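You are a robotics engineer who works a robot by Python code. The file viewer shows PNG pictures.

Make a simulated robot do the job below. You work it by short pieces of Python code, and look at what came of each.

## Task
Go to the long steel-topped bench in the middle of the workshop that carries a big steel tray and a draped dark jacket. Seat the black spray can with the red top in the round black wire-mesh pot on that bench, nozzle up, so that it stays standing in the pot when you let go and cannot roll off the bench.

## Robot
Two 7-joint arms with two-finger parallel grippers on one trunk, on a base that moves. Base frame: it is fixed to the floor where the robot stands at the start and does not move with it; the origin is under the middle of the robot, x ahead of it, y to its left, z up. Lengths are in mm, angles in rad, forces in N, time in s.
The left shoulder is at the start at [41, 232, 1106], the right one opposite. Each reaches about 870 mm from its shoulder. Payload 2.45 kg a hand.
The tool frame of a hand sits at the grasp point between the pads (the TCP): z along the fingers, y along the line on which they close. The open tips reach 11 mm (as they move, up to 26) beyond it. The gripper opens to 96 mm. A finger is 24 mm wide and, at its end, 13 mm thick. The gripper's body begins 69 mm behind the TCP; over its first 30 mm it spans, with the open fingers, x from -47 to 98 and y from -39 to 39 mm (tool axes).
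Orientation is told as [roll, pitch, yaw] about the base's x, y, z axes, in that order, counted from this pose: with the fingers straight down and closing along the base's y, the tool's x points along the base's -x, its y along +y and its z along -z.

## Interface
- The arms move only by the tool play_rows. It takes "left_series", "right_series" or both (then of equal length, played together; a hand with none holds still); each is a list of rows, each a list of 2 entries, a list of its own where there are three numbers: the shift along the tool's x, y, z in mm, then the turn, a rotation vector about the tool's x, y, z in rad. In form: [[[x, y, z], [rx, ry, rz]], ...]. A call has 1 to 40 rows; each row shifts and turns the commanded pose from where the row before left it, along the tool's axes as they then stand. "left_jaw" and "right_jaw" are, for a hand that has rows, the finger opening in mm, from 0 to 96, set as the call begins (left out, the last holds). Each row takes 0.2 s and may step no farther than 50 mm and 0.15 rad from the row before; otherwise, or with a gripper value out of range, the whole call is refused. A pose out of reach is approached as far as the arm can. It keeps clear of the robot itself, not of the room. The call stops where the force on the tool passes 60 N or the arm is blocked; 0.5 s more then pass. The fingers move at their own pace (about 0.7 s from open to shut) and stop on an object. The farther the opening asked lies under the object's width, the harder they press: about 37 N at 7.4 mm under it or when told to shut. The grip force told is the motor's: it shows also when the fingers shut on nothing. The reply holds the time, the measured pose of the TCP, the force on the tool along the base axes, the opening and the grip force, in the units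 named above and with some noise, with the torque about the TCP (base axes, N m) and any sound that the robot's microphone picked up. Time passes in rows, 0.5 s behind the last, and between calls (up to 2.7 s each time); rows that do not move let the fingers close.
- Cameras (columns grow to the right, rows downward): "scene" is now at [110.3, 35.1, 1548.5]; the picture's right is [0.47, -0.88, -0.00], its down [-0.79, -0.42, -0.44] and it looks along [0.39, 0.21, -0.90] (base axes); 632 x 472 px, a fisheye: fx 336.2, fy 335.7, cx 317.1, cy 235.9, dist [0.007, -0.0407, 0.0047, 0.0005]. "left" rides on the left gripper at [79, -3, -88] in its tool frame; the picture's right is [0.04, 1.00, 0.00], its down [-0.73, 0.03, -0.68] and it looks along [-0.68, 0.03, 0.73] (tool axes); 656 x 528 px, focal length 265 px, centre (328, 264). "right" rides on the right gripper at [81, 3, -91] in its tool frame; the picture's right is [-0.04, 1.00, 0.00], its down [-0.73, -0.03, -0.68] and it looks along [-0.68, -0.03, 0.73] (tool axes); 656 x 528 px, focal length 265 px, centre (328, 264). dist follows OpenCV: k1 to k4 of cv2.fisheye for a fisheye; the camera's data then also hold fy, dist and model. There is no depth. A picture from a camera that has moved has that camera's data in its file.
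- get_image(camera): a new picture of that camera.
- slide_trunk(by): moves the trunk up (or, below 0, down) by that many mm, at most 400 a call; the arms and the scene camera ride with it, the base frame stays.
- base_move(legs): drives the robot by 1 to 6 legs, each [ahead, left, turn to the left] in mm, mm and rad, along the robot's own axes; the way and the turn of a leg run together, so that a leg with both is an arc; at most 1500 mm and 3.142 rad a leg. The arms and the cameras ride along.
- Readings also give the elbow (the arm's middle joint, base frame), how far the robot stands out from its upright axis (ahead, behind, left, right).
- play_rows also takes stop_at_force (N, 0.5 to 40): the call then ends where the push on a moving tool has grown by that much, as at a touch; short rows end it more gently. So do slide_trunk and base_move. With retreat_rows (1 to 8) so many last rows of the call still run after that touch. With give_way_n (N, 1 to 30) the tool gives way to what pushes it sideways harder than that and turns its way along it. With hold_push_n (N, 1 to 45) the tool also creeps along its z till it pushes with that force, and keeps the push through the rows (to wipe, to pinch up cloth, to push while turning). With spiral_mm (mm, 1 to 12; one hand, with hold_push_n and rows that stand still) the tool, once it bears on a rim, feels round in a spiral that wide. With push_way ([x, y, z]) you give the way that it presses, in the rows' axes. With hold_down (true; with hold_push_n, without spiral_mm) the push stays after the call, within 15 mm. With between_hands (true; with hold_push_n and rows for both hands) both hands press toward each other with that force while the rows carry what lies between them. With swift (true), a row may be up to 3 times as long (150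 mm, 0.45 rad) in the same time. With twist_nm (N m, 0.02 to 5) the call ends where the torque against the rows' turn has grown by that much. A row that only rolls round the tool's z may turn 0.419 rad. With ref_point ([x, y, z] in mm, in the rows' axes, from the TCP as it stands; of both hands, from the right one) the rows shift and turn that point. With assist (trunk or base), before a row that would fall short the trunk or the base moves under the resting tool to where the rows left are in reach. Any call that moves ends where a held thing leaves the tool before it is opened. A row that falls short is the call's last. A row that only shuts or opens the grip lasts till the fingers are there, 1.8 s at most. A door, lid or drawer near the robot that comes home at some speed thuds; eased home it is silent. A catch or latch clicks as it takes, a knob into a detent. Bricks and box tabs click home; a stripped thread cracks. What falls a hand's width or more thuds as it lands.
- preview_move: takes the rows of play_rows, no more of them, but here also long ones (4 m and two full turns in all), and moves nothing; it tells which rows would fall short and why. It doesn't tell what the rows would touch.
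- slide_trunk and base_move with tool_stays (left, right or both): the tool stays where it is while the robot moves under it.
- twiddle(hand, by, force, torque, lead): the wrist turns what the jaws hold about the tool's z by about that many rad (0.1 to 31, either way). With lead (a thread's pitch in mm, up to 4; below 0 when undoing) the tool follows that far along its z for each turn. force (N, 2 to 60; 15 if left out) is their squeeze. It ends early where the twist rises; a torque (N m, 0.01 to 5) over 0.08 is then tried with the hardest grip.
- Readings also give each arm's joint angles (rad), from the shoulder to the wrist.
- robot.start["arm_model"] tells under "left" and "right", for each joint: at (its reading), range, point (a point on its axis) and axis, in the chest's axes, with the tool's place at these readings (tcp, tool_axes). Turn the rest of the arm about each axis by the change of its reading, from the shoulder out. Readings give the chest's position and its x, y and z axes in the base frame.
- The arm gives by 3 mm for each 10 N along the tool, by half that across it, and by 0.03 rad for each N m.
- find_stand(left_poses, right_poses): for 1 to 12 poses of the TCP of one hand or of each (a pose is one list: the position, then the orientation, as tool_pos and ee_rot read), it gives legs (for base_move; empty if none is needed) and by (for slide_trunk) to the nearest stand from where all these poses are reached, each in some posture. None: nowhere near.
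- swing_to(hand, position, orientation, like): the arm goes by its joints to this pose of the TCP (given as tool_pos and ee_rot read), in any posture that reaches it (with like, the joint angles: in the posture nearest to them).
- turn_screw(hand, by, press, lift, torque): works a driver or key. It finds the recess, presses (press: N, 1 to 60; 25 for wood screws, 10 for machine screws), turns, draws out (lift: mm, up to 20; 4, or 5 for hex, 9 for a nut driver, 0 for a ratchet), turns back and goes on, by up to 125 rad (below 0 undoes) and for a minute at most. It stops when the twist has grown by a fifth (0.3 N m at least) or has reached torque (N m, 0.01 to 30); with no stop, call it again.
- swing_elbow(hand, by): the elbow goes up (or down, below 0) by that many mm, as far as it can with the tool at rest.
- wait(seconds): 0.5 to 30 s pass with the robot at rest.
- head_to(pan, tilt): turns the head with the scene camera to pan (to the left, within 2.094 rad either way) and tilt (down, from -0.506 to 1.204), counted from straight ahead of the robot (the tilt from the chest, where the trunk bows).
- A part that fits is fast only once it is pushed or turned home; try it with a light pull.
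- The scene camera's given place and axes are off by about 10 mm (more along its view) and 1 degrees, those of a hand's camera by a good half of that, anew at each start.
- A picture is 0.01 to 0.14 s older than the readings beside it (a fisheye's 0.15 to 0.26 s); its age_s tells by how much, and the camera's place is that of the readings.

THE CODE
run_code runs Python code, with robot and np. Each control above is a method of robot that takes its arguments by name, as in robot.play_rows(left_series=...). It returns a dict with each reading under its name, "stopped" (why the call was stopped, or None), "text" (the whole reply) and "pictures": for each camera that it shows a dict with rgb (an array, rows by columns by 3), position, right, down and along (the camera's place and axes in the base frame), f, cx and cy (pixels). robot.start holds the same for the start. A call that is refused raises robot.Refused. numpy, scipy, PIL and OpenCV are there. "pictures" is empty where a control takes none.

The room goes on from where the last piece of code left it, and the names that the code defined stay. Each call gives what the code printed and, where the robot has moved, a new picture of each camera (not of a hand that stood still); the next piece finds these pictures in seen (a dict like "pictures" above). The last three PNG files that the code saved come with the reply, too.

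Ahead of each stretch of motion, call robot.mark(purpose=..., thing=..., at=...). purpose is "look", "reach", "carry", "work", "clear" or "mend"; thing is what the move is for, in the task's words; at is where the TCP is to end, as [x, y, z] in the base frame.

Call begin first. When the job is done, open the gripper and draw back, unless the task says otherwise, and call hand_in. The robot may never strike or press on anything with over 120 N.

Request:
begin()

```text
The code runs in /workdir/runs/start0.
t: 0.0
left_tool_pos: [452.2, 303.3, 1232.0]
left_ee_rot: [-0.002, 0.0, 0.001]
left_ft_force: [-0.2, 0.0, -0.4]
left_ft_torque: [0.02, 0.0, -0.01]
left_gripper_width: 95.8
left_gripper_force: 0.1
left_joint angles: [-0.295, 2.461, 0.773, 1.468, 2.365, -1.773, 0.508]
left_elbow: [168.0, 432.2, 1357.7]
right_tool_pos: [520.7, -48.5, 1237.1]
right_ee_rot: [-0.002, 0.0, 0.001]
right_ft_force: [0.7, -0.2, 0.6]
right_ft_torque: [-0.01, -0.04, 0.01]
right_gripper_width: 96.4
right_gripper_force: 0.0
right_joint angles: [2.342, 0.162, -1.674, 0.977, -1.009, 1.937, -2.255]
right_elbow: [310.5, -259.1, 1317.7]
trunk travel left (down, up): [-275.0, 292.0]
robot x, y, heading: [-0.1, 2.6, 0.001]
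stands out: [573.0, 313.0, 516.0, 329.0]
chest position: [24.7, 2.7, 1108.3]
chest axes: [[0.9947, -0.0002, -0.1028], [0.0, 1.0, -0.0016], [0.1028, 0.0016, 0.9947]]
head pan, tilt: [0.49, 1.108]
at 0 s; pictures: scene, right, left
```

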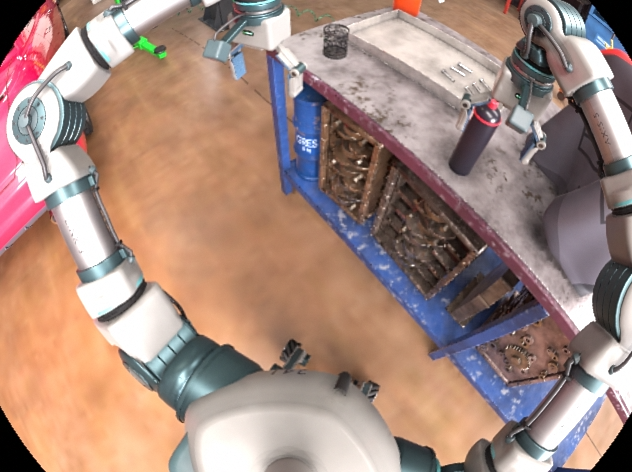

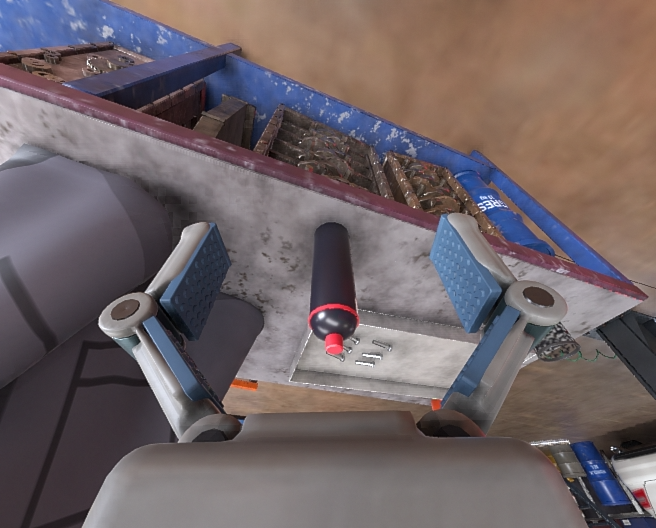

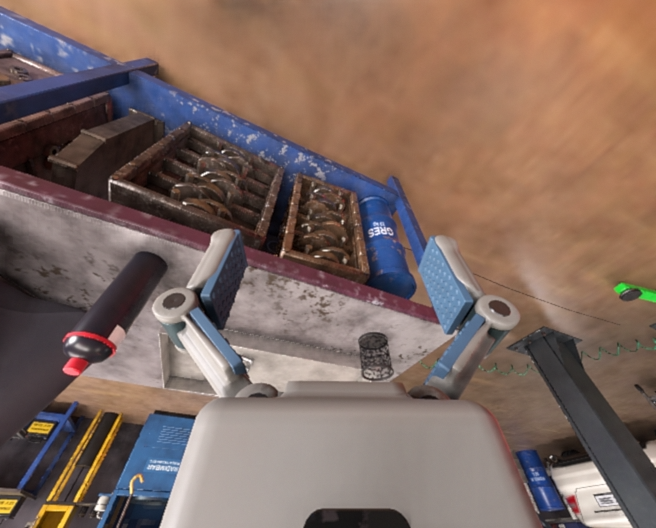

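```python
from PIL import Image
import cv2, os
S=robot.start
print(S.keys())
for k,p in S['pictures'].items():
    print(k,{a:(b if a!='rgb' else b.shape) for a,b in p.items()})
print(S['arm_model'])
print(os.listdir('.'))
def crop(p,box,s,name):
    im=Image.fromarray(p['rgb']).crop(box)
    im=im.resize((im.width*s,im.height*s),Image.BICUBIC); im.save(name)
P=S['pictures']
crop(P['scene'],(280,0,560,200),4,'a.png')
crop(P['right'],(280,200,620,400),4,'b.png')
crop(P['left'],(40,230,440,400),3,'c.png')
```

```text
dict_keys(['stopped', 'text', 't', 'left_tool_pos', 'left_ee_rot', 'left_ft_force', 'left_ft_torque', 'left_gripper_width', 'left_gripper_force', 'left_joint angles', 'left_elbow', 'right_tool_pos', 'right_ee_rot', 'right_ft_force', 'right_ft_torque', 'right_gripper_width', 'right_gripper_force', 'right_joint angles', 'right_elbow', 'trunk travel left (down, up)', 'robot x, y, heading', 'stands out', 'chest position', 'chest axes', 'head pan, tilt', 'pictures', 'arm_model'])
scene {'position': array([ 110.3,   35.1, 1548.5]), 'right': array([ 4.717e-01, -8.818e-01, -6.000e-04]), 'down': array([-0.7913, -0.423 , -0.4414]), 'along': array([ 0.389 ,  0.2087, -0.8973]), 'f': 336.2, 'cx': 317.1, 'cy': 235.9, 'fy': 335.7, 'dist': array([ 0.007 , -0.0407,  0.0047,  0.0005]), 'model': 'fisheye', 'age_s': 0.208, 'rgb': (472, 632, 3)}
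right {'position': array([ 440.2,  -44.4, 1328.9]), 'right': array([ 4.050e-02,  9.992e-01, -6.000e-04]), 'down': array([ 0.7343, -0.0293,  0.6782]), 'along': array([ 0.6776, -0.028 , -0.7349]), 'f': 265.2, 'cx': 328.0, 'cy': 264.0, 'age_s': 0.037, 'rgb': (528, 656, 3)}
left {'position': array([ 374.3,  299.6, 1321.2]), 'right': array([-3.980e-02,  9.993e-01, -5.000e-04]), 'down': array([0.7329, 0.0296, 0.6796]), 'along': array([ 0.6791,  0.0267, -0.7336]), 'f': 265.2, 'cx': 328.0, 'cy': 264.0, 'age_s': 0.023, 'rgb': (528, 656, 3)}
{'left': {'at': [-0.29583, 2.46161, 0.7737, 1.46712, 2.36562, -1.77343, 0.50737], 'range': [[-1.15192, 2.96706], [-0.40143, 2.56563], [-2.56563, 2.56563], [0.03491, 2.51327], [-2.86234, 2.86234], [-2.00713, 2.00713], [-3.00197, 3.00197]], 'point': [[15.1, 159.6, 1.2], [15.1, 230.6, 1.3], [38.1, 295.2, 78.1], [116.5, 429.5, 263.7], [204.8, 401.9, 315.1], [383.7, 299.5, 377.7], [389.6, 299.6, 323.0]], 'axis': [[0.0002, -1.0, -0.0016], [0.9578, 0.0006, -0.2874], [-0.2234, -0.6276, -0.7458], [0.5399, 0.5574, -0.6307], [-0.8303, 0.4756, -0.2905], [-0.4821, -0.8745, -0.0538], [-0.1068, -0.0023, 0.9943]], 'slides': [False, False, False, False, False, False, False], 'tcp': [405.8, 300.0, 172.2], 'tool_axes': [[-0.9943, -0.001, -0.1068], [-0.0012, 1.0, 0.0022], [0.1068, 0.0023, -0.9943]]}, 'right': {'at': [2.34241, 0.16301, -1.67429, 0.97791, -1.0088, 1.93662, -2.25497], 'range': [[-1.15192, 2.96706], [-0.40143, 2.56563], [-2.56563, 2.56563], [0.03491, 2.51327], [-2.86234, 2.86234], [-2.00713, 2.00713], [-3.00197, 3.00197]], 'point': [[15.2, -163.2, 0.6], [15.2, -234.2, 0.5], [87.7, -251.0, 71.7], [262.6, -260.3, 238.9], [332.9, -207.9, 298.2], [451.1, -52.2, 388.6], [457.0, -52.1, 333.9]], 'axis': [[0.0002, -1.0, -0.0016], [0.7004, 0.0013, -0.7138], [0.7043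, -0.1632, 0.6908], [-0.6847, 0.1007, 0.7219], [0.549, 0.7227, 0.4199], [-0.7705, 0.6322, -0.0808], [0.1061, 0.0023, -0.9944]], 'slides': [False, False, False, False, False, False, False], 'tcp': [473.0, -51.7, 183.2], 'tool_axes': [[-0.9944, 0.0003, -0.1061], [0.0, 1.0, 0.0023], [0.1061, 0.0023, -0.9944]]}}
['now.json', '.link', '.new', '.mark', '.shown', 'printed.txt', 'pics']
at 0 s; pictures: a.png, b.png, c.png
```

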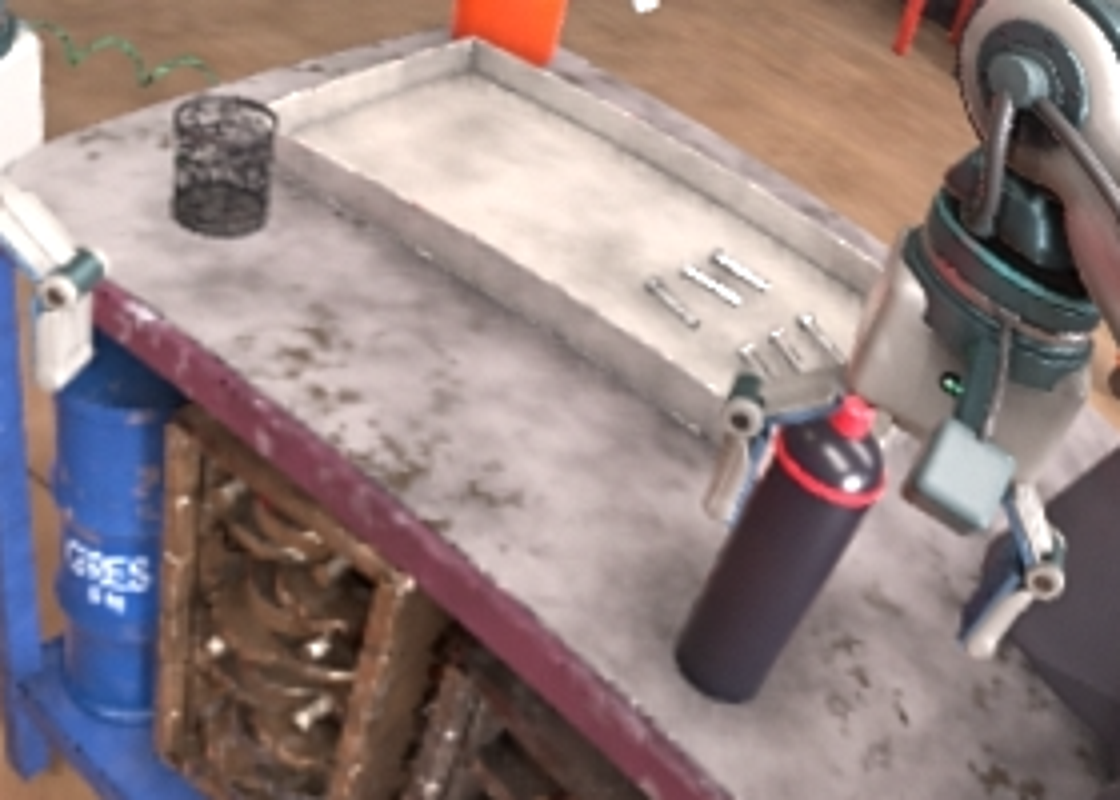

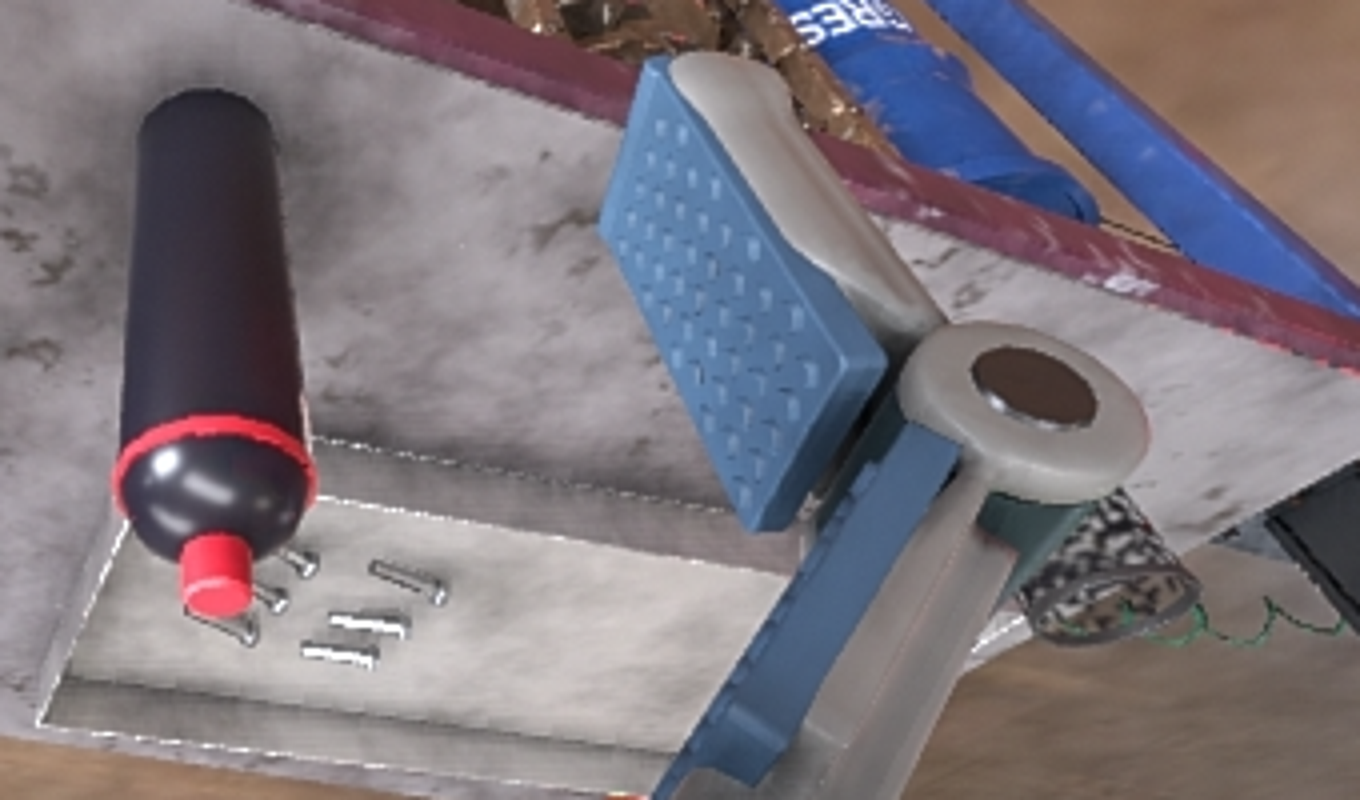

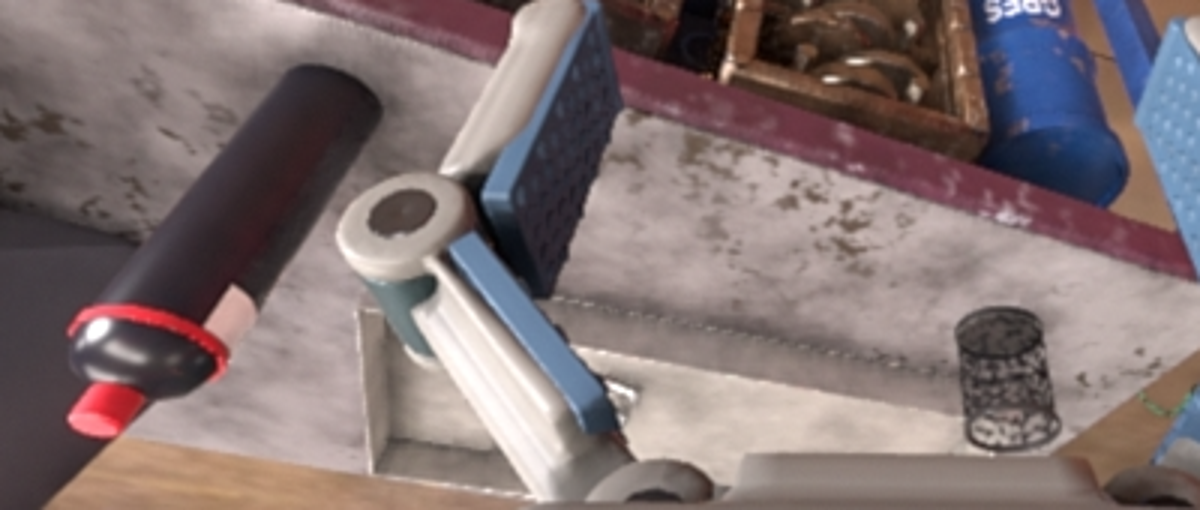

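```python
def ray(p,u,v):
    if p.get('model')=='fisheye':
        K=np.array([[p['f'],0,p['cx']],[0,p['fy'],p['cy']],[0,0,1]])
        x,y=cv2.fisheye.undistortPoints(np.array([[[u,v]]],float),K,np.array(p['dist'],float))[0,0]
    else:
        x=(u-p['cx'])/p['f']; y=(v-p['cy'])/p['f']
    d=x*np.array(p['right'])+y*np.array(p['down'])+np.array(p['along'])
    return np.array(p['position'],float),d/np.linalg.norm(d)
def proj(p,X):
    X=np.atleast_2d(X)-p['position']
    c=np.stack([X@p['right'],X@p['down'],X@p['along']],1)
    if p.get('model')=='fisheye':
        r=np.hypot(c[:,0],c[:,1]); th=np.arctan2(r,c[:,2]); k=p['dist']
        td=th*(1+k[0]*th**2+k[1]*th**4+k[2]*th**6+k[3]*th**8)
        return np.stack([p['cx']+p['f']*td*c[:,0]/r,p['cy']+p['fy']*td*c[:,1]/r],1)
    return np.stack([p['cx']+p['f']*c[:,0]/c[:,2],p['cy']+p['f']*c[:,1]/c[:,2]],1)
def tri(rs):
    A=np.zeros((3,3));b=np.zeros(3)
    for o,d in rs:
        M=np.eye(3)-np.outer(d,d);A+=M;b+=M@o
    X=np.linalg.solve(A,b)
    return X.round(1),[round(float(np.linalg.norm(np.cross(X-o,d))),1) for o,d in rs]
def onz(r,z):
    o,d=r; return (o+d*(z-o[2])/d[2]).round(1)
sc,R_,L_=P['scene'],P['right'],P['left']
print('nozzle',tri([ray(sc,493.5,101),ray(R_,334,349),ray(L_,72,369.5)]))
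print('ring',tri([ray(sc,487.2,116),ray(R_,333.5,320),ray(L_,89,344.5)]))
print('canbottom',tri([ray(sc,460,166.5),ray(R_,331.5,235),ray(L_,150,262)]))
print('rim',tri([ray(sc,336,29),ray(R_,558.3,351),ray(L_,377.4,373)]))
print('potbot',tri([ray(sc,335,51.5),ray(L_,373,340.4)]))
print('tray corner',tri([ray(R_,289.5,380.5),ray(L_,163,387.5)]))
for z in (900,930,950):
    print(z,[onz(ray(R_,*q),z) for q in [(0,87),(200,150),(400,216),(645,297)]],[onz(ray(L_,*q),z) for q in [(0,189),(250,265),(440,322)]])
```

```text
nozzle (array([ 749.6,  -47.9, 1145.5]), [10.5, 7.3, 3.5])
ring (array([ 746.7,  -48.6, 1104.4]), [12.3, 5.7, 6.7])
canbottom (array([746.7, -49. , 913.8]), [10.4, 1.4, 10.1])
rim (array([ 999.1,  443.6, 1026.4]), [4.3, 1.8, 2.8])
potbot (array([993.5, 442.3, 940.1]), [3.7, 3.7])
tray corner (array([1272.9, -200.1,  962.9]), [0.1, 0.1])
900 [array([ 489.9, -494.1,  900. ]), array([ 583.3, -252.4,  900. ]), array([718. ,  79.9, 900. ]), array([978.5, 721.4, 900. ])] [array([ 611.5, -254.7,  900. ]), array([774. , 145.7, 900. ]), array([966.4, 627.2, 900. ])]
930 [array([ 486.4, -462.6,  930. ]), array([ 573.3, -237.9,  930. ]), array([698.6,  71.2, 930. ]), array([940.9, 667.8, 930. ])] [array([ 594.6, -215.3,  930. ]), array([745.5, 156.6, 930. ]), array([924.2, 603.9, 930. ])]
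950 [array([ 484.1, -441.6,  950. ]), array([ 566.6, -228.2,  950. ]), array([685.7,  65.4, 950. ]), array([915.8, 632.1, 950. ])] [array([ 583.4, -188.9,  950. ]), array([726.5, 163.9, 950. ]), array([896.1, 588.3, 950. ])]
at 0 s; pictures: none, as the robot has not moved
```

```python
def zoom(p,box,s,name,pts=None,gamma=1.0):
    a=p['rgb']
    if gamma!=1.0: a=(255*(a/255.)**gamma).astype(np.uint8)
    im=Image.fromarray(a).crop(box)
    im=np.array(im.resize((im.width*s,im.height*s),Image.BICUBIC))
    if pts is not None:
        for q,col in pts:
            for u,v in q:
                cv2.circle(im,(int(round((u-box[0]+.5)*s-.5)),int(round((v-box[1]+.5)*s-.5))),1,col,-1)
    if name: Image.fromarray(im).save(name)
    return im
# floor grid over the scene picture
im=zoom(sc,(0,0,632,472),2,None)
for x in range(-500,2001,250):
    for y in range(-500,2001,250):
        u,v=proj(sc,[x,y,0])[0]
        if 0<u<632 and 0<v<472:
            cv2.circle(im,(int(u*2),int(v*2)),3,(255,255,0),-1)
            cv2.putText(im,f"{x/1000:g},{y/1000:g}",(int(u*2)+3,int(v*2)),0,0.35,(255,255,255),1)
Image.fromarray(im).save('a.png')
a=zoom(L_,(350,322,405,390),12,None); b=zoom(sc,(310,8,365,76),12,None)
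Image.fromarray(np.hstack([a,b])).save('b.png')
zoom(R_,(295,212,375,362),7,'c.png',gamma=0.7)
print(robot.find_stand(right_poses=[[748,-48,1070,0,-0.87,0]]))
```

```text
{'stopped': None, 'text': 'legs: [[75.0, 0.0, 0.0]]\nby: 0.0', 'legs': [[75.0, 0.0, 0.0]], 'by': 0.0, 'pictures': {}}
at 0 s; pictures: scene, a.png, b.png, c.png
```

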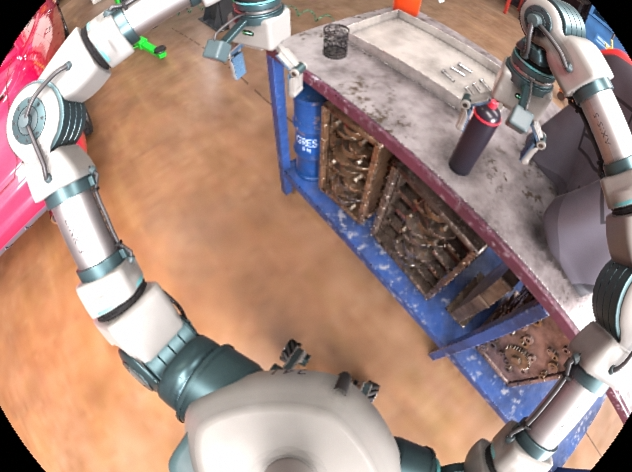

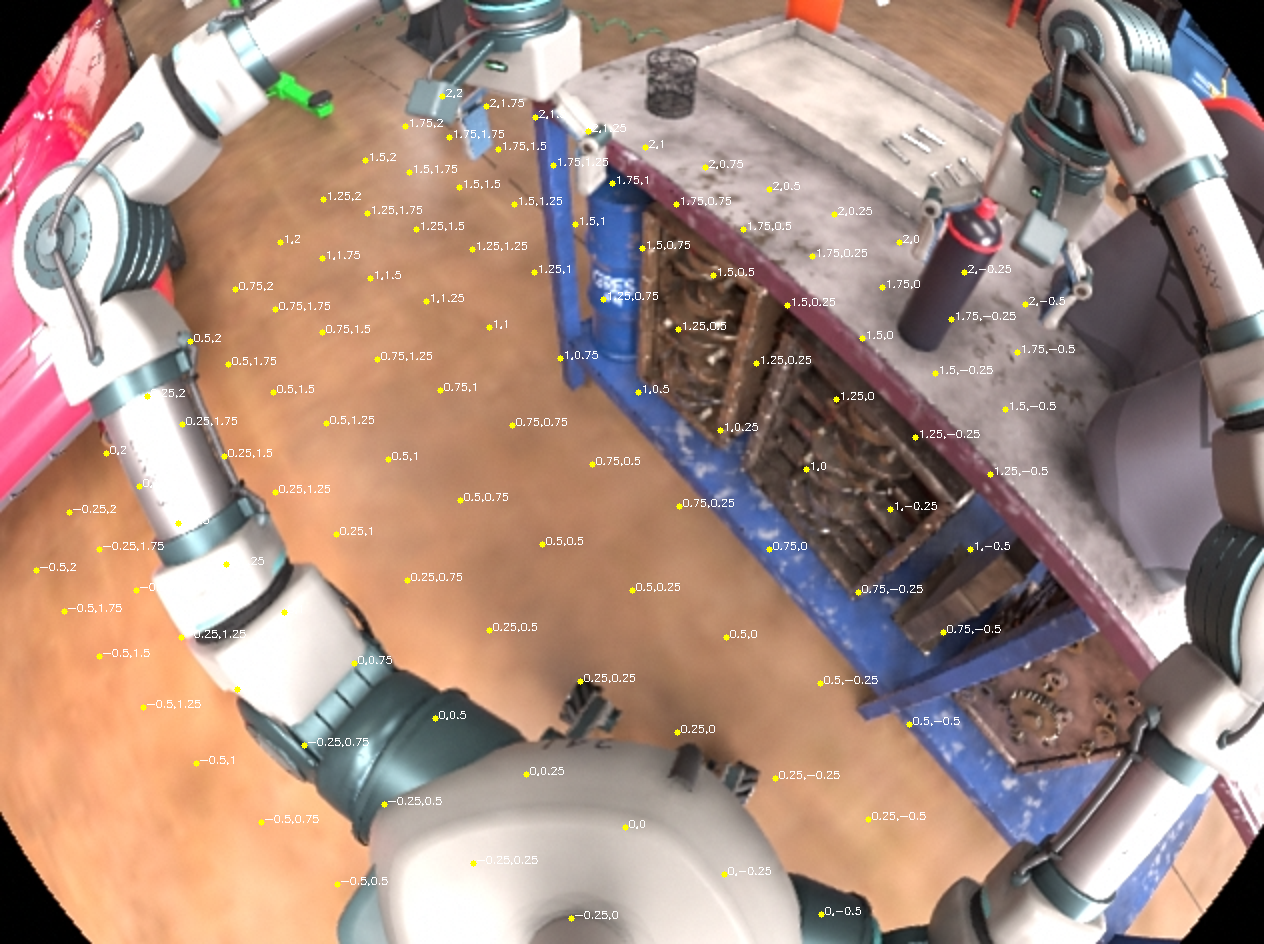

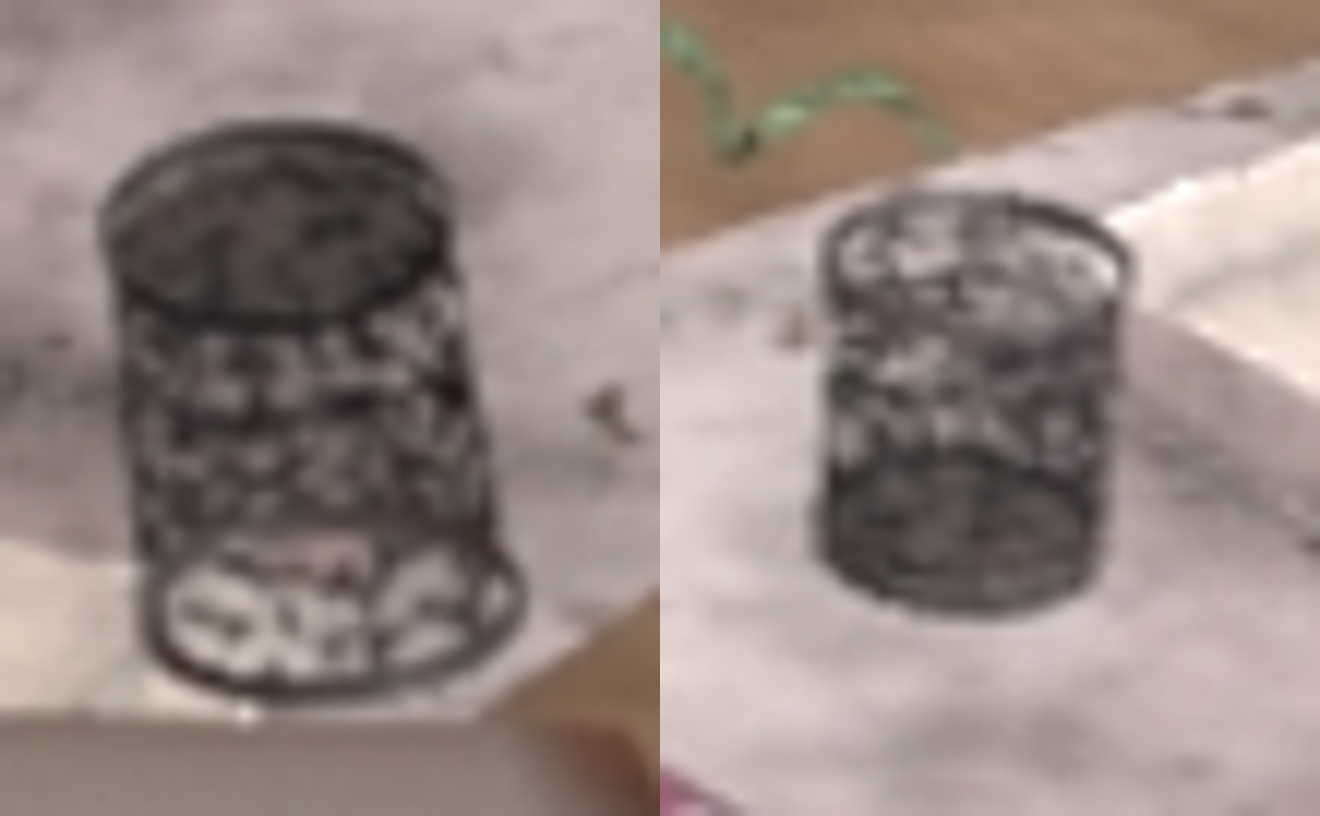

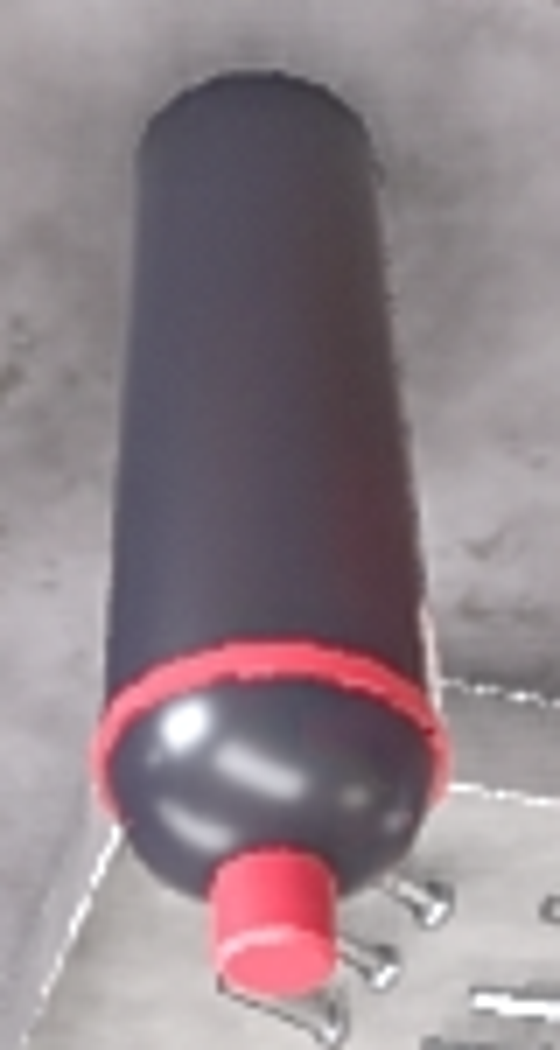

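```python
from scipy.optimize import least_squares
from scipy.spatial.transform import Rotation as Rot
def unz(pts,o,s,dx=0): return [((x-dx+.5)/s-.5+o[0],(y+.5)/s-.5+o[1]) for x,y in pts]
def corr(p,e):
    # e: shift (camera axes, mm), turn (camera axes, rad)
    M=np.stack([p['right'],p['down'],p['along']],1)
    U,_,Vt=np.linalg.svd(M); M=U@Vt
    M2=M@Rot.from_rotvec(e[3:6]).as_matrix()
    q=dict(p); q['position']=np.array(p['position'])+M@e[:3]; q['right'],q['down'],q['along']=M2.T
    return q
TH=np.linspace(0,2*np.pi,181)
def circ(c,r,ax=(0,0,1),th=TH):
    ax=np.array(ax,float);ax/=np.linalg.norm(ax);a=np.cross([0,1,0],ax);a/=np.linalg.norm(a);b=np.cross(ax,a)
    return np.array(c)+r*(np.cos(th)[:,None]*a+np.sin(th)[:,None]*b)
def res_circ(p,pts,c,r,ax=(0,0,1)):
    q=proj(p,circ(c,r,ax)); out=[]; cen=q.mean(0)
    for u in np.array(pts):
        a=q[:-1];d=q[1:]-a;t=np.clip(((u-a)*d).sum(1)/(d*d).sum(1),0,1);n=a+t[:,None]*d;dd=np.linalg.norm(n-u,axis=1);i=dd.argmin()
        out.append(dd[i]*np.sign((u-n[i])@(n[i]-cen)))
    return out
def res_cyl(p,pts,c,r,ax=(0,0,1)):
    out=[];ax=np.array(ax,float)
    for u in pts:
        o,d=ray(p,*u);n=np.cross(d,ax);n/=np.linalg.norm(n)
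        dist=abs((np.array(c)-o)@n)
        m=np.cross(n,ax); t=((np.array(c)-o)@m)/(d@m)
        out.append((dist-r)/(t*(d@p['along']) if p.get('model')!='fisheye' else t)*p['f'])
    return out
obs0=dict(
 Rsil=unz([(135,180),(127,350),(115,520),(105,680),(377,170),(395,330),(414,490),(434,660)],(295,212),7),
 Rbot=unz([(253,70),(170,105),(340,98)],(295,212),7),
 Rring=unz([(270,655),(170,682),(370,678),(97,765),(443,755)],(295,212),7),
 Rtop=unz([(277,960)],(295,212),7),
 Lsil=unz([(278,87),(200,180),(110,290),(378,125),(312,225),(255,312)],(40,230),3),
 Lbot=unz([(320,64),(365,82)],(40,230),3),
 Ltop=unz([(98,419)],(40,230),3),
 Ssil=unz([(682,632),(725,552),(768,472),(765,682),(812,600),(860,520)],(280,0),4),
 Sbot=unz([(722,701),(688,682)],(280,0),4),
 Stop=unz([(858,405)],(280,0),4),
 Lpb=unz([(108,232),(448,215),(285,128),(270,322)],(350,322),12),
 Lpr=unz([(150,610),(518,595),(330,692),(335,520)],(350,322),12),
 Spr=unz([(828,255),(1125,275),(970,203),(980,335)],(310,8),12,660),
 Spb=unz([(820,530),(1100,545),(965,607),(955,455)],(310,8),12,660),
 Rpr=unz([(1030,620),(1193,585),(1100,640),(1130,567)],(280,200),4),
 Redge=[(0,87),(400,218)],
)
def f0(x):
    cx,cy,cr,zb,zr,zt,px,py,pr,pz,rr=x[:11]
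    s=corr(sc,x[11:17]);r=corr(R_,x[17:23]);l=corr(L_,x[23:29]);o=obs0;out=[]
    for k,p in (('R',r),('L',l),('S',s)):
        out+=res_cyl(p,o[k+'sil'],[cx,cy,1000],cr)
        out+=res_circ(p,o[k+'bot'],[cx,cy,zb+1],cr)
        out+=list(proj(p,[cx,cy,zt])[0]-o[k+'top'][0])
        out+=res_circ(p,o[k+'pr'],[px,py,pz],pr)
        if k!='R': out+=res_circ(p,o[k+'pb'],[px,py,zb+2],pr)
    out+=res_circ(r,o['Rring'],[cx,cy,zr],rr)
    out=list(np.array(out)/0.4)
    out+=list(x[11:17]/[6,6,10,.01,.01,.01])+list(x[17:23]/[3.5,3.5,5,.006,.006,.006])+list(x[23:29]/[3.5,3.5,5,.006,.006,.006])
    return np.array(out)
x0=np.r_[748,-48,32,935,1104,1145,997,443,37,1026,34,np.zeros(18)]
so=least_squares(f0,x0,x_scale=np.r_[np.ones(11),[1,1,1,.002,.002,.002]*3])
sd=np.sqrt(np.diag(np.linalg.inv(so.jac.T@so.jac)))
for n,a,b in zip('cx cy cr zb zr zt px py pr pz rr'.split(),so.x,sd): print(n,round(a,1),round(b,1))
print(so.x[11:].reshape(3,6).round(4)); print(so.fun.round(1))
X0=so.x.copy()
```

```text
cx 735.1 6.0
cy -48.0 3.4
cr 30.6 0.5
zb 932.5 6.9
zr 1117.9 4.7
zt 1156.8 4.3
px 1005.3 10.0
py 440.8 6.0
pr 38.9 0.6
pz 1022.6 5.9
rr 31.9 0.6
[[-2.05800e-01 -6.05380e+00  1.44050e+00 -2.00000e-04  1.50000e-02
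  -1.13000e-02]
 [-1.56300e-01  3.26800e-01  1.19058e+01  2.50000e-03  5.90000e-03
   3.80000e-03]
 [-4.09300e-01 -2.05560e+00 -1.31078e+01  6.60000e-03 -7.90000e-03
   2.50000e-03]]
[ 0.6  0.2  1.3  1.8  0.3  0.7  1.5  2.3  0.  -1.1 -0.3 -0.2 -0.2  0.3
 -0.   1.4  1.7 -0.7 -0.4 -1.4 -0.5 -0.8 -0.8 -0.1 -0.3  0.1  0.6 -1.5
 -0.4  0.5 -0.5  0.2 -0.8  1.5  0.5  0.1 -1.1 -3.  -0.  -1.6 -1.1  0.3
  1.   0.4  0.8 -0.1 -0.4 -0.3  0.3 -0.5 -0.5  0.3  1.4  1.4 -0.7 -0.8
  0.7 -0.5 -0.  -1.   0.1 -0.   1.5 -1.1 -0.   0.1  2.4  0.4  1.   0.6
 -0.1 -0.6 -2.6  1.1 -1.3  0.4]
at 0 s; pictures: none, as the robot has not moved
```

```python
from scipy.spatial.transform import Slerp
R0=np.diag([-1.,1,-1])
def RM(rpy): return Rot.from_euler('xyz',rpy).as_matrix()@R0
def rows_from(poses):
    out=[]
    for (p0,A),(p1,B) in zip(poses[:-1],poses[1:]):
        out.append([(A.T@(p1-p0)).round(3).tolist(),Rot.from_matrix(A.T@B).as_rotvec().round(5).tolist()])
    return out
def line(p0,A,p1,B,n,ease=True):
    s=np.linspace(0,1,n+1)
    if ease: s=0.5*s+0.5*(3*s*s-2*s**3)
    sl=Slerp([0,1],Rot.from_matrix([A,B]))
    return [(np.array(p0,float)+(np.array(p1,float)-p0)*t,sl(min(max(t,0),1)).as_matrix()) for t in s]
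p0=np.array(S['right_tool_pos']);A0=RM(S['right_ee_rot'])
for yaw in (0,0.2,0.35):
    G=RM([0,-np.radians(50),yaw]); g=np.array([742,-48,1075.]); pre=g-120*G[:,2]
    ps=line(p0,A0,pre,G,8)+line(pre,G,g,G,4)[1:]+line(g,G,g+[0,0,130],G,4)[1:]
    r=robot.preview_move(right_series=rows_from(ps)); print(yaw,pre.round(),r['text'])
```

```text
0 [ 650.  -48. 1152.] every row is in reach
0.2 [ 652.  -66. 1152.] every row is in reach
0.35 [ 656.  -80. 1152.] every row is in reach
at 0 s; pictures: scene
```

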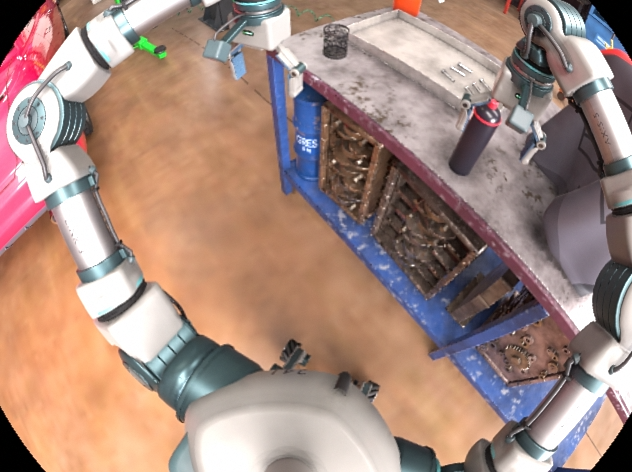

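```python
G=RM([0,-np.radians(50),0.2]); g=np.array([742,-48,1075.]); pre=g-120*G[:,2]
robot.mark(purpose="reach",thing="black spray can with the red top",at=g.tolist())
r1=robot.play_rows(right_series=rows_from(line(p0,A0,pre,G,9)),right_jaw=96)
print(r1['text'])
```

```text
t: 2.8
left_tool_pos: [451.9, 303.6, 1232.3]
left_ee_rot: [-0.002, 0.001, 0.001]
left_ft_force: [0.5, -0.4, 0.7]
left_ft_torque: [-0.01, 0.0, 0.01]
left_gripper_width: 95.8
left_gripper_force: 0.0
left_joint angles: [-0.297, 2.457, 0.771, 1.47, 2.365, -1.773, 0.506]
left_elbow: [170.2, 430.4, 1358.3]
right_tool_pos: [650.5, -66.5, 1152.7]
right_ee_rot: [0.003, -0.872, 0.197]
right_ft_force: [-0.7, -0.4, -0.5]
right_ft_torque: [0.0, -0.02, -0.02]
right_gripper_width: 96.4
right_gripper_force: 0.0
right_joint angles: [2.234, 0.475, -1.826, 1.604, -1.808, 1.056, -2.075]
right_elbow: [313.2, -362.5, 1272.4]
right joints allow a turn about the tool's z of: [5.76, -0.873]
trunk travel left (down, up): [-275.0, 292.0]
robot x, y, heading: [-0.1, 2.6, 0.001]
stands out: [678.0, 313.0, 516.0, 436.0]
chest position: [26.6, 1.4, 1108.1]
chest axes: [[0.9948, -0.0001, -0.1018], [0.0, 1.0, -0.0011], [0.1018, 0.0011, 0.9948]]
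head pan, tilt: [0.49, 1.108]
at 3 s; pictures: scene, right
```

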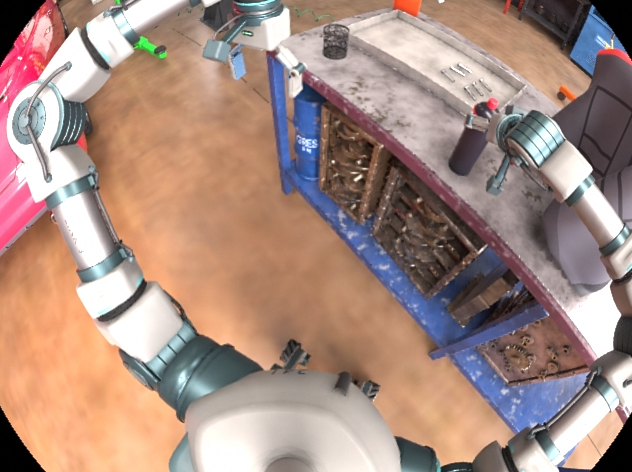

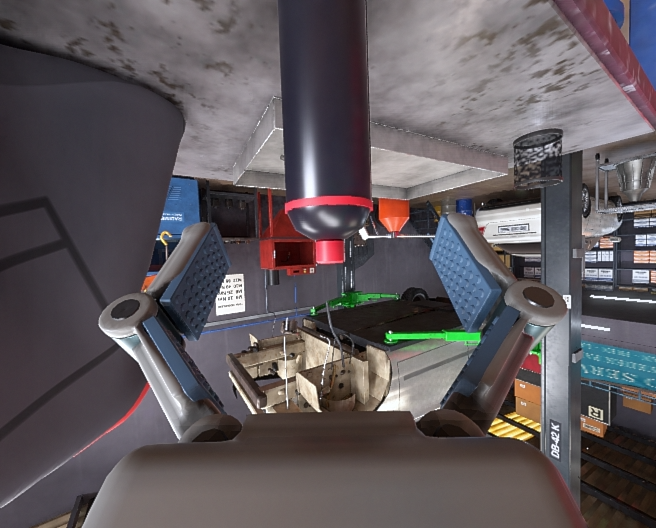

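```python
R1=seen['right']; S1=seen['scene']
print({a:b for a,b in R1.items() if a!='rgb'})
zoom(R1,(270,170,390,275),8,'a.png',gamma=0.7)
zoom(R1,(500,118,578,200),10,'b.png',gamma=0.7)
for v in (10,40,80,110,150,185):
    print(v,R1['rgb'][v,274:292].sum(1),R1['rgb'][v,362:376].sum(1))
```

```text
{'position': array([ 531.2,  -87.3, 1149.4]), 'right': array([-0.1742,  0.9842,  0.0335]), 'down': array([-0.0393, -0.041 ,  0.9984]), 'along': array([0.9839, 0.1726, 0.0458]), 'f': 265.2, 'cx': 328.0, 'cy': 264.0, 'age_s': 0.049}
10 [240 236 235 256 208 187 184 173 164 157 157 153 156 155 155 158 158 158] [173 188 215 328 145 288 285 283 282 285 289 286 291 294]
40 [308 302 298 310 321 239 185 174 170 160 156 151 152 148 151 151 152 154] [155 173 190 212 271 214 359 347 348 360 369 375 386 397]
80 [394 389 387 384 382 392 392 188 162 158 150 147 143 142 144 140 144 150] [126 137 147 153 180 288 186 418 400 397 401 407 416 422]
110 [397 357 349 360 370 372 379 403 195 141 145 146 140 140 139 140 143 149] [123 128 130 139 144 163 226 248 415 383 369 374 376 372]
150 [472 477 478 481 484 479 467 461 474 462 189 137 151 149 144 150 148 149] [115 114 117 122 130 131 149 233 245 537 507 496 490 489]
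185 [377 365 354 366 376 375 381 383 385 404 431 267 157 163 166 163 160 163] [125 126 126 128 134 139 149 179 310 339 371 352 382 381]
at 3 s; pictures: a.png, b.png
```

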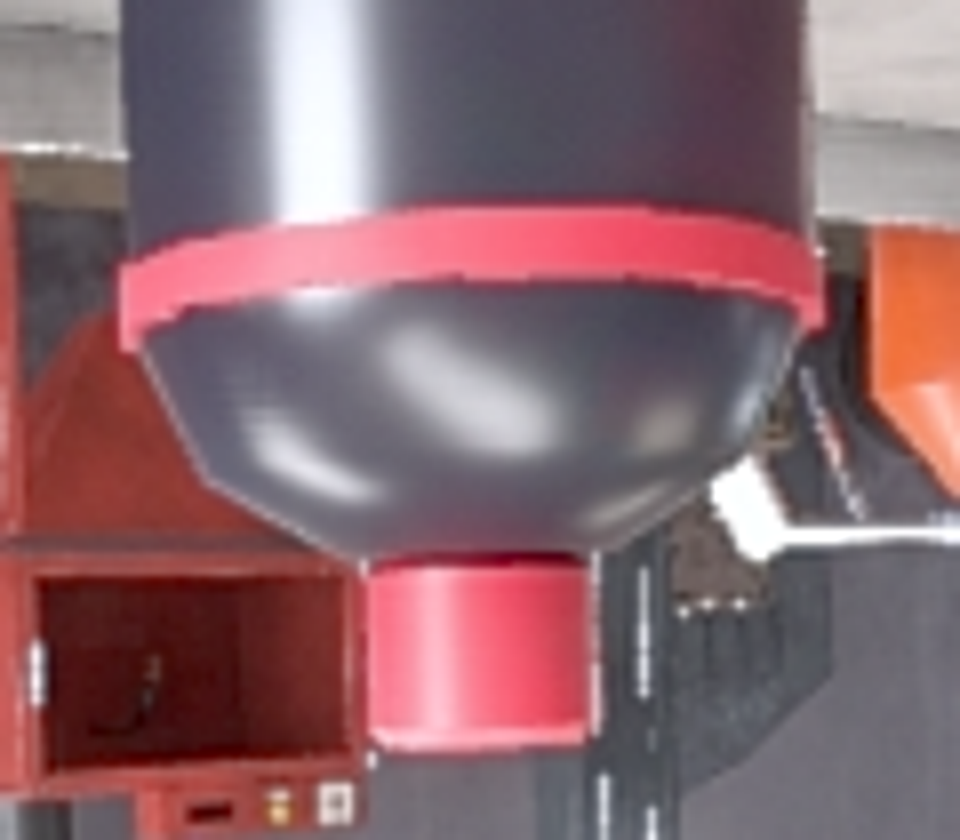

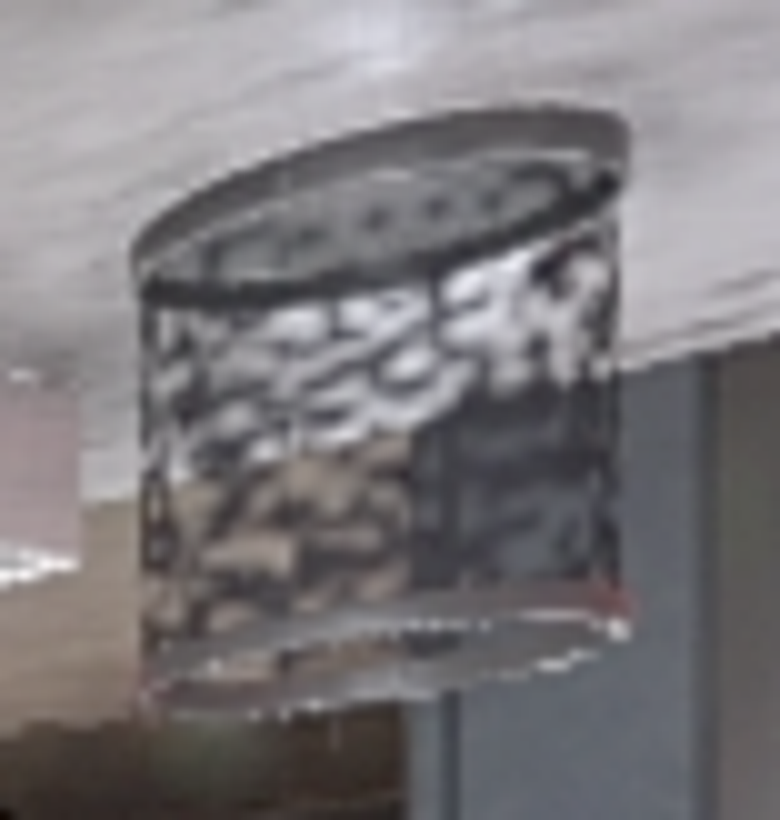

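```python
obs1=dict(
 sil=[(277.6,10),(279.0,40),(280.6,80),(281.7,110),(283.6,150),(284.9,185),(366.5,10),(367.4,40),(368.4,80),(369.2,110),(370.2,150),(370.3,185)],
 ring=unz([(480,242),(300,258),(700,245),(118,308),(826,292)],(270,170),8),
 top=unz([(480,742)],(270,170),8),
 pb=unz([(135,268),(628,155),(380,142),(380,284),(520,120),(230,296)],(500,118),10),
 pr=unz([(143,695),(630,612),(380,622),(380,688)],(500,118),10))
def f1(x,k1=False):
    out=list(f0(x[:29]))
    cx,cy,cr,zb,zr,zt,px,py,pr,pz,rr=x[:11]
    p=corr(R1,x[17:23]); p=corr(p,x[29:35]); o=obs1
    e=res_cyl(p,o['sil'],[cx,cy,1000],cr)+res_circ(p,o['ring'],[cx,cy,zr],rr)+list(proj(p,[cx,cy,zt])[0]-o['top'][0])
    e+=res_circ(p,o['pb'],[px,py,zb+3],pr)+res_circ(p,o['pr'],[px,py,pz],pr)
    return np.r_[out,np.array(e)/0.4,x[29:35]/[.7,.7,.7,.002,.002,.002]]
so=least_squares(f1,np.r_[X0,np.zeros(6)],x_scale=np.r_[np.ones(11),[1,1,1,.002,.002,.002]*4])
sd=np.sqrt(np.diag(np.linalg.inv(so.jac.T@so.jac)))
for n,a,b in zip('cx cy cr zb zr zt px py pr pz rr'.split(),so.x,sd): print(n,round(a,1),round(b,1))
np.set_printoptions(suppress=True,linewidth=150)
print(so.x[11:].reshape(4,6).round(4)); print(so.fun.round(1))
X1=so.x.copy()
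```

```text
cx 733.8 1.5
cy -47.9 2.9
cr 30.6 0.3
zb 931.9 3.3
zr 1117.1 1.9
zt 1156.1 1.7
px 1002.9 3.7
py 439.4 4.1
pr 39.1 0.4
pz 1022.8 2.7
rr 31.7 0.3
[[ -0.7344  -6.1395   2.0926  -0.0012   0.0151  -0.0102]
 [ -0.6198  -1.1835  12.6017   0.0017   0.0071   0.003 ]
 [ -0.6666  -2.5114 -12.6566   0.0076  -0.0084   0.0034]
 [  0.5054  -0.1473   0.134   -0.0005   0.0034  -0.0019]]
[ 0.4  0.1  1.1  1.6  0.2  0.6  1.4  2.1 -0.5 -1.5 -0.7 -0.2  0.2 -0.5  0.   0.9  2.  -0.6 -0.4 -1.5 -0.7 -1.  -0.9 -0.1 -0.4  0.   0.7 -1.9 -0.8
 -0.2 -0.3 -0.3 -0.9  0.8  0.7  0.1 -1.2 -3.1 -0.  -1.6 -1.1  0.3  1.   0.4  0.8 -0.4 -0.7 -0.7  0.4 -0.8 -0.8 -0.2  1.6  1.5 -0.6 -0.7  0.8 -0.4
 -0.1 -1.   0.2 -0.1  1.5 -1.  -0.2 -0.3  2.5  0.3  1.2  0.5 -0.2 -0.7 -2.5  1.3 -1.4  0.6  0.2 -0.2 -0.1  0.2 -0.5 -0.1  0.6  0.8  0.7  0.7  0.5
 -1.5 -0.2 -0.9  0.8  0.2 -0.4  2.2 -0.3  0.8 -0.9  2.3  2.8  2.3  0.6  0.2  0.6 -1.1 -0.   0.7 -0.2  0.2 -0.2  1.7 -1. ]
at 3 s; pictures: none, as the robot has not moved
```

```python
a=zoom(R_,(150,205,250,350),6,None,gamma=0.8); b=zoom(R_,(415,200,515,345),6,None,gamma=0.8)
Image.fromarray(np.hstack([a,b])).save('a.png')
pc=corr(R_,X1[17:23])
for sy in (-1,1):
    for sx in (12,-12):
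        print(sy,sx,proj(pc,p0+A0@np.array([sx,sy*48,11.]))[0].round(1))
```

```text
-1 12 [209.3 224.9]
-1 -12 [226.4 266.9]
1 12 [441.5 216.2]
1 -12 [428.7 259.9]
at 3 s; pictures: a.png
```

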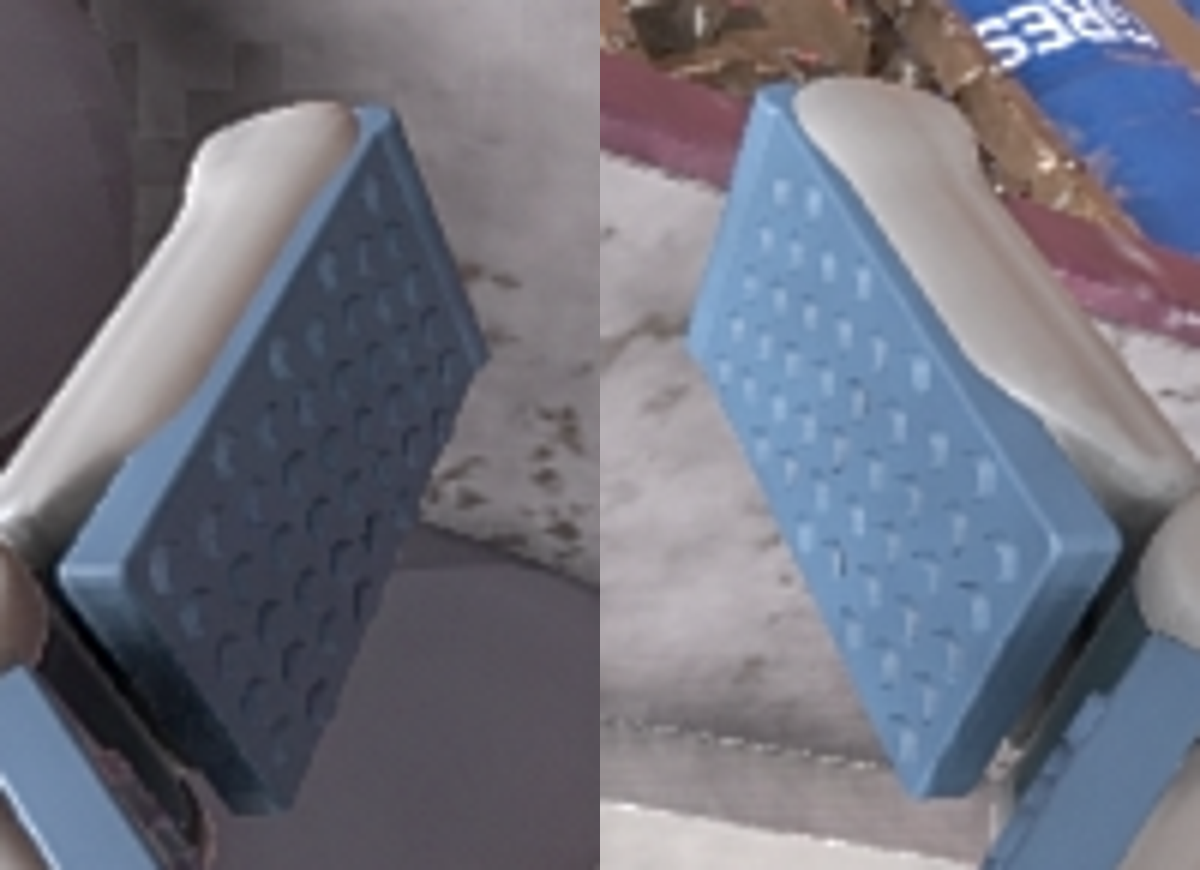

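```python
padpx=np.array([(214.6,222.6),(231.1,264.1),(170.4,299.9),(197.9,339.2),(441.3,214.3),(429.3,256.6),(490.4,289.9),(468.3,332.4)])
def f2(x):
    hw,z1,z2,hy=x[35:39]
    pts=np.array([[sx*hw,sy*hy,z] for sy in(-1,1) for z in (z1,z2) for sx in (1,-1)])
    e=(proj(corr(R_,x[17:23]),p0+pts@A0.T)-padpx).ravel()/1.2
    return np.r_[f1(x[:35]),e,(hw-11.5)/1,(z1-11)/1.5,(hy-48.2)/0.8]
so=least_squares(f2,np.r_[X1,11.5,11,-25,48],x_scale=np.r_[np.ones(11),[1,1,1,.002,.002,.002]*4,np.ones(4)])
sd=np.sqrt(np.diag(np.linalg.inv(so.jac.T@so.jac)))
for n,a,b in zip('cx cy cr zb zr zt px py pr pz rr'.split(),so.x,sd): print(n,round(a,1),round(b,1))
print(so.x[11:35].reshape(4,6).round(4),so.x[35:]); print(so.fun[-19:].round(1))
X2=so.x.copy()
```

```text
cx 733.6 1.4
cy -49.2 0.5
cr 30.6 0.2
zb 932.8 2.0
zr 1118.1 1.1
zt 1157.0 1.1
px 1002.1 3.0
py 437.3 3.0
pr 39.0 0.3
pz 1023.5 1.7
rr 31.7 0.3
[[  0.145   -6.4889   1.4233  -0.0019   0.0157  -0.01  ]
 [ -1.9398   0.0841  12.2718   0.0035   0.0071   0.0031]
 [ -1.3903  -2.1515 -12.8175   0.0076  -0.01     0.0032]
 [  0.6141  -0.1902   0.2922  -0.001    0.0032  -0.0019]] [ 11.38794036  11.77422061 -30.30846853  47.99467166]
[-0.6  0.1 -1.3 -1.2  0.7  0.2  0.7  1.2  1.7 -0.3  1.4 -0.8 -0.4 -0.  -2.   0.4 -0.1  0.5 -0.3]
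at 3 s; pictures: none, as the robot has not moved
```

```python
g=np.array([733.8,-49.2,1078.])
robot.mark(purpose="reach",thing="black spray can with the red top",at=g.tolist())
pm=(np.array(r1['right_tool_pos'])+pre)/2
r2=robot.play_rows(right_series=rows_from(line(pm,G,g,G,7)))
print(r2['stopped'],r2['right_tool_pos'],r2['right_ee_rot'],r2['right_ft_force'])
R2=r2['pictures'].get('right')
if r2['stopped'] is None and np.linalg.norm(np.array(r2['right_tool_pos'])-g)<4 and np.linalg.norm(r2['right_ft_force'])<3:
    r3=robot.play_rows(right_series=[[[0,0,0],[0,0,0]]]*3,right_jaw=50)
    print(r3['text'])
if R2 is not None: Image.fromarray(R2['rgb']).save('a.png')
```

```text
None [732.3, -50.2, 1079.2] [0.004, -0.869, 0.197] [0.3, -0.7, -1.0]
t: 5.8
left_tool_pos: [452.3, 303.5, 1231.8]
left_ee_rot: [-0.002, 0.001, 0.001]
left_ft_force: [-0.3, 0.6, -0.8]
left_mean force: [0.16, -0.23, -0.08]
left_ft_torque: [-0.02, 0.0, -0.01]
left_gripper_width: 95.8
left_gripper_force: 0.0
left_joint angles: [-0.298, 2.459, 0.771, 1.47, 2.365, -1.772, 0.506]
left_elbow: [167.1, 432.2, 1356.6]
right_tool_pos: [731.3, -50.0, 1079.7]
right_ee_rot: [0.001, -0.869, 0.198]
right_ft_force: [-0.3, -1.0, 2.4]
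right_mean force: [-0.11, 0.03, 1.6]
right_ft_torque: [0.06, -0.05, -0.02]
right_gripper_width: 65.0
right_gripper_force: 37.0
right_joint angles: [2.044, 0.328, -1.859, 1.299, -1.871, 0.906, -2.173]
right_elbow: [353.1, -317.2, 1219.2]
right joints allow a turn about the tool's z of: [5.76, -0.873]
trunk travel left (down, up): [-275.0, 292.0]
robot x, y, heading: [-0.1, 2.6, 0.001]
stands out: [765.0, 313.0, 516.0, 392.0]
chest position: [26.5, 1.7, 1108.1]
chest axes: [[0.9948, -0.0001, -0.1016], [0.0, 1.0, -0.0013], [0.1016, 0.0013, 0.9948]]
head pan, tilt: [0.49, 1.108]
at 6 s; pictures: scene, right
```

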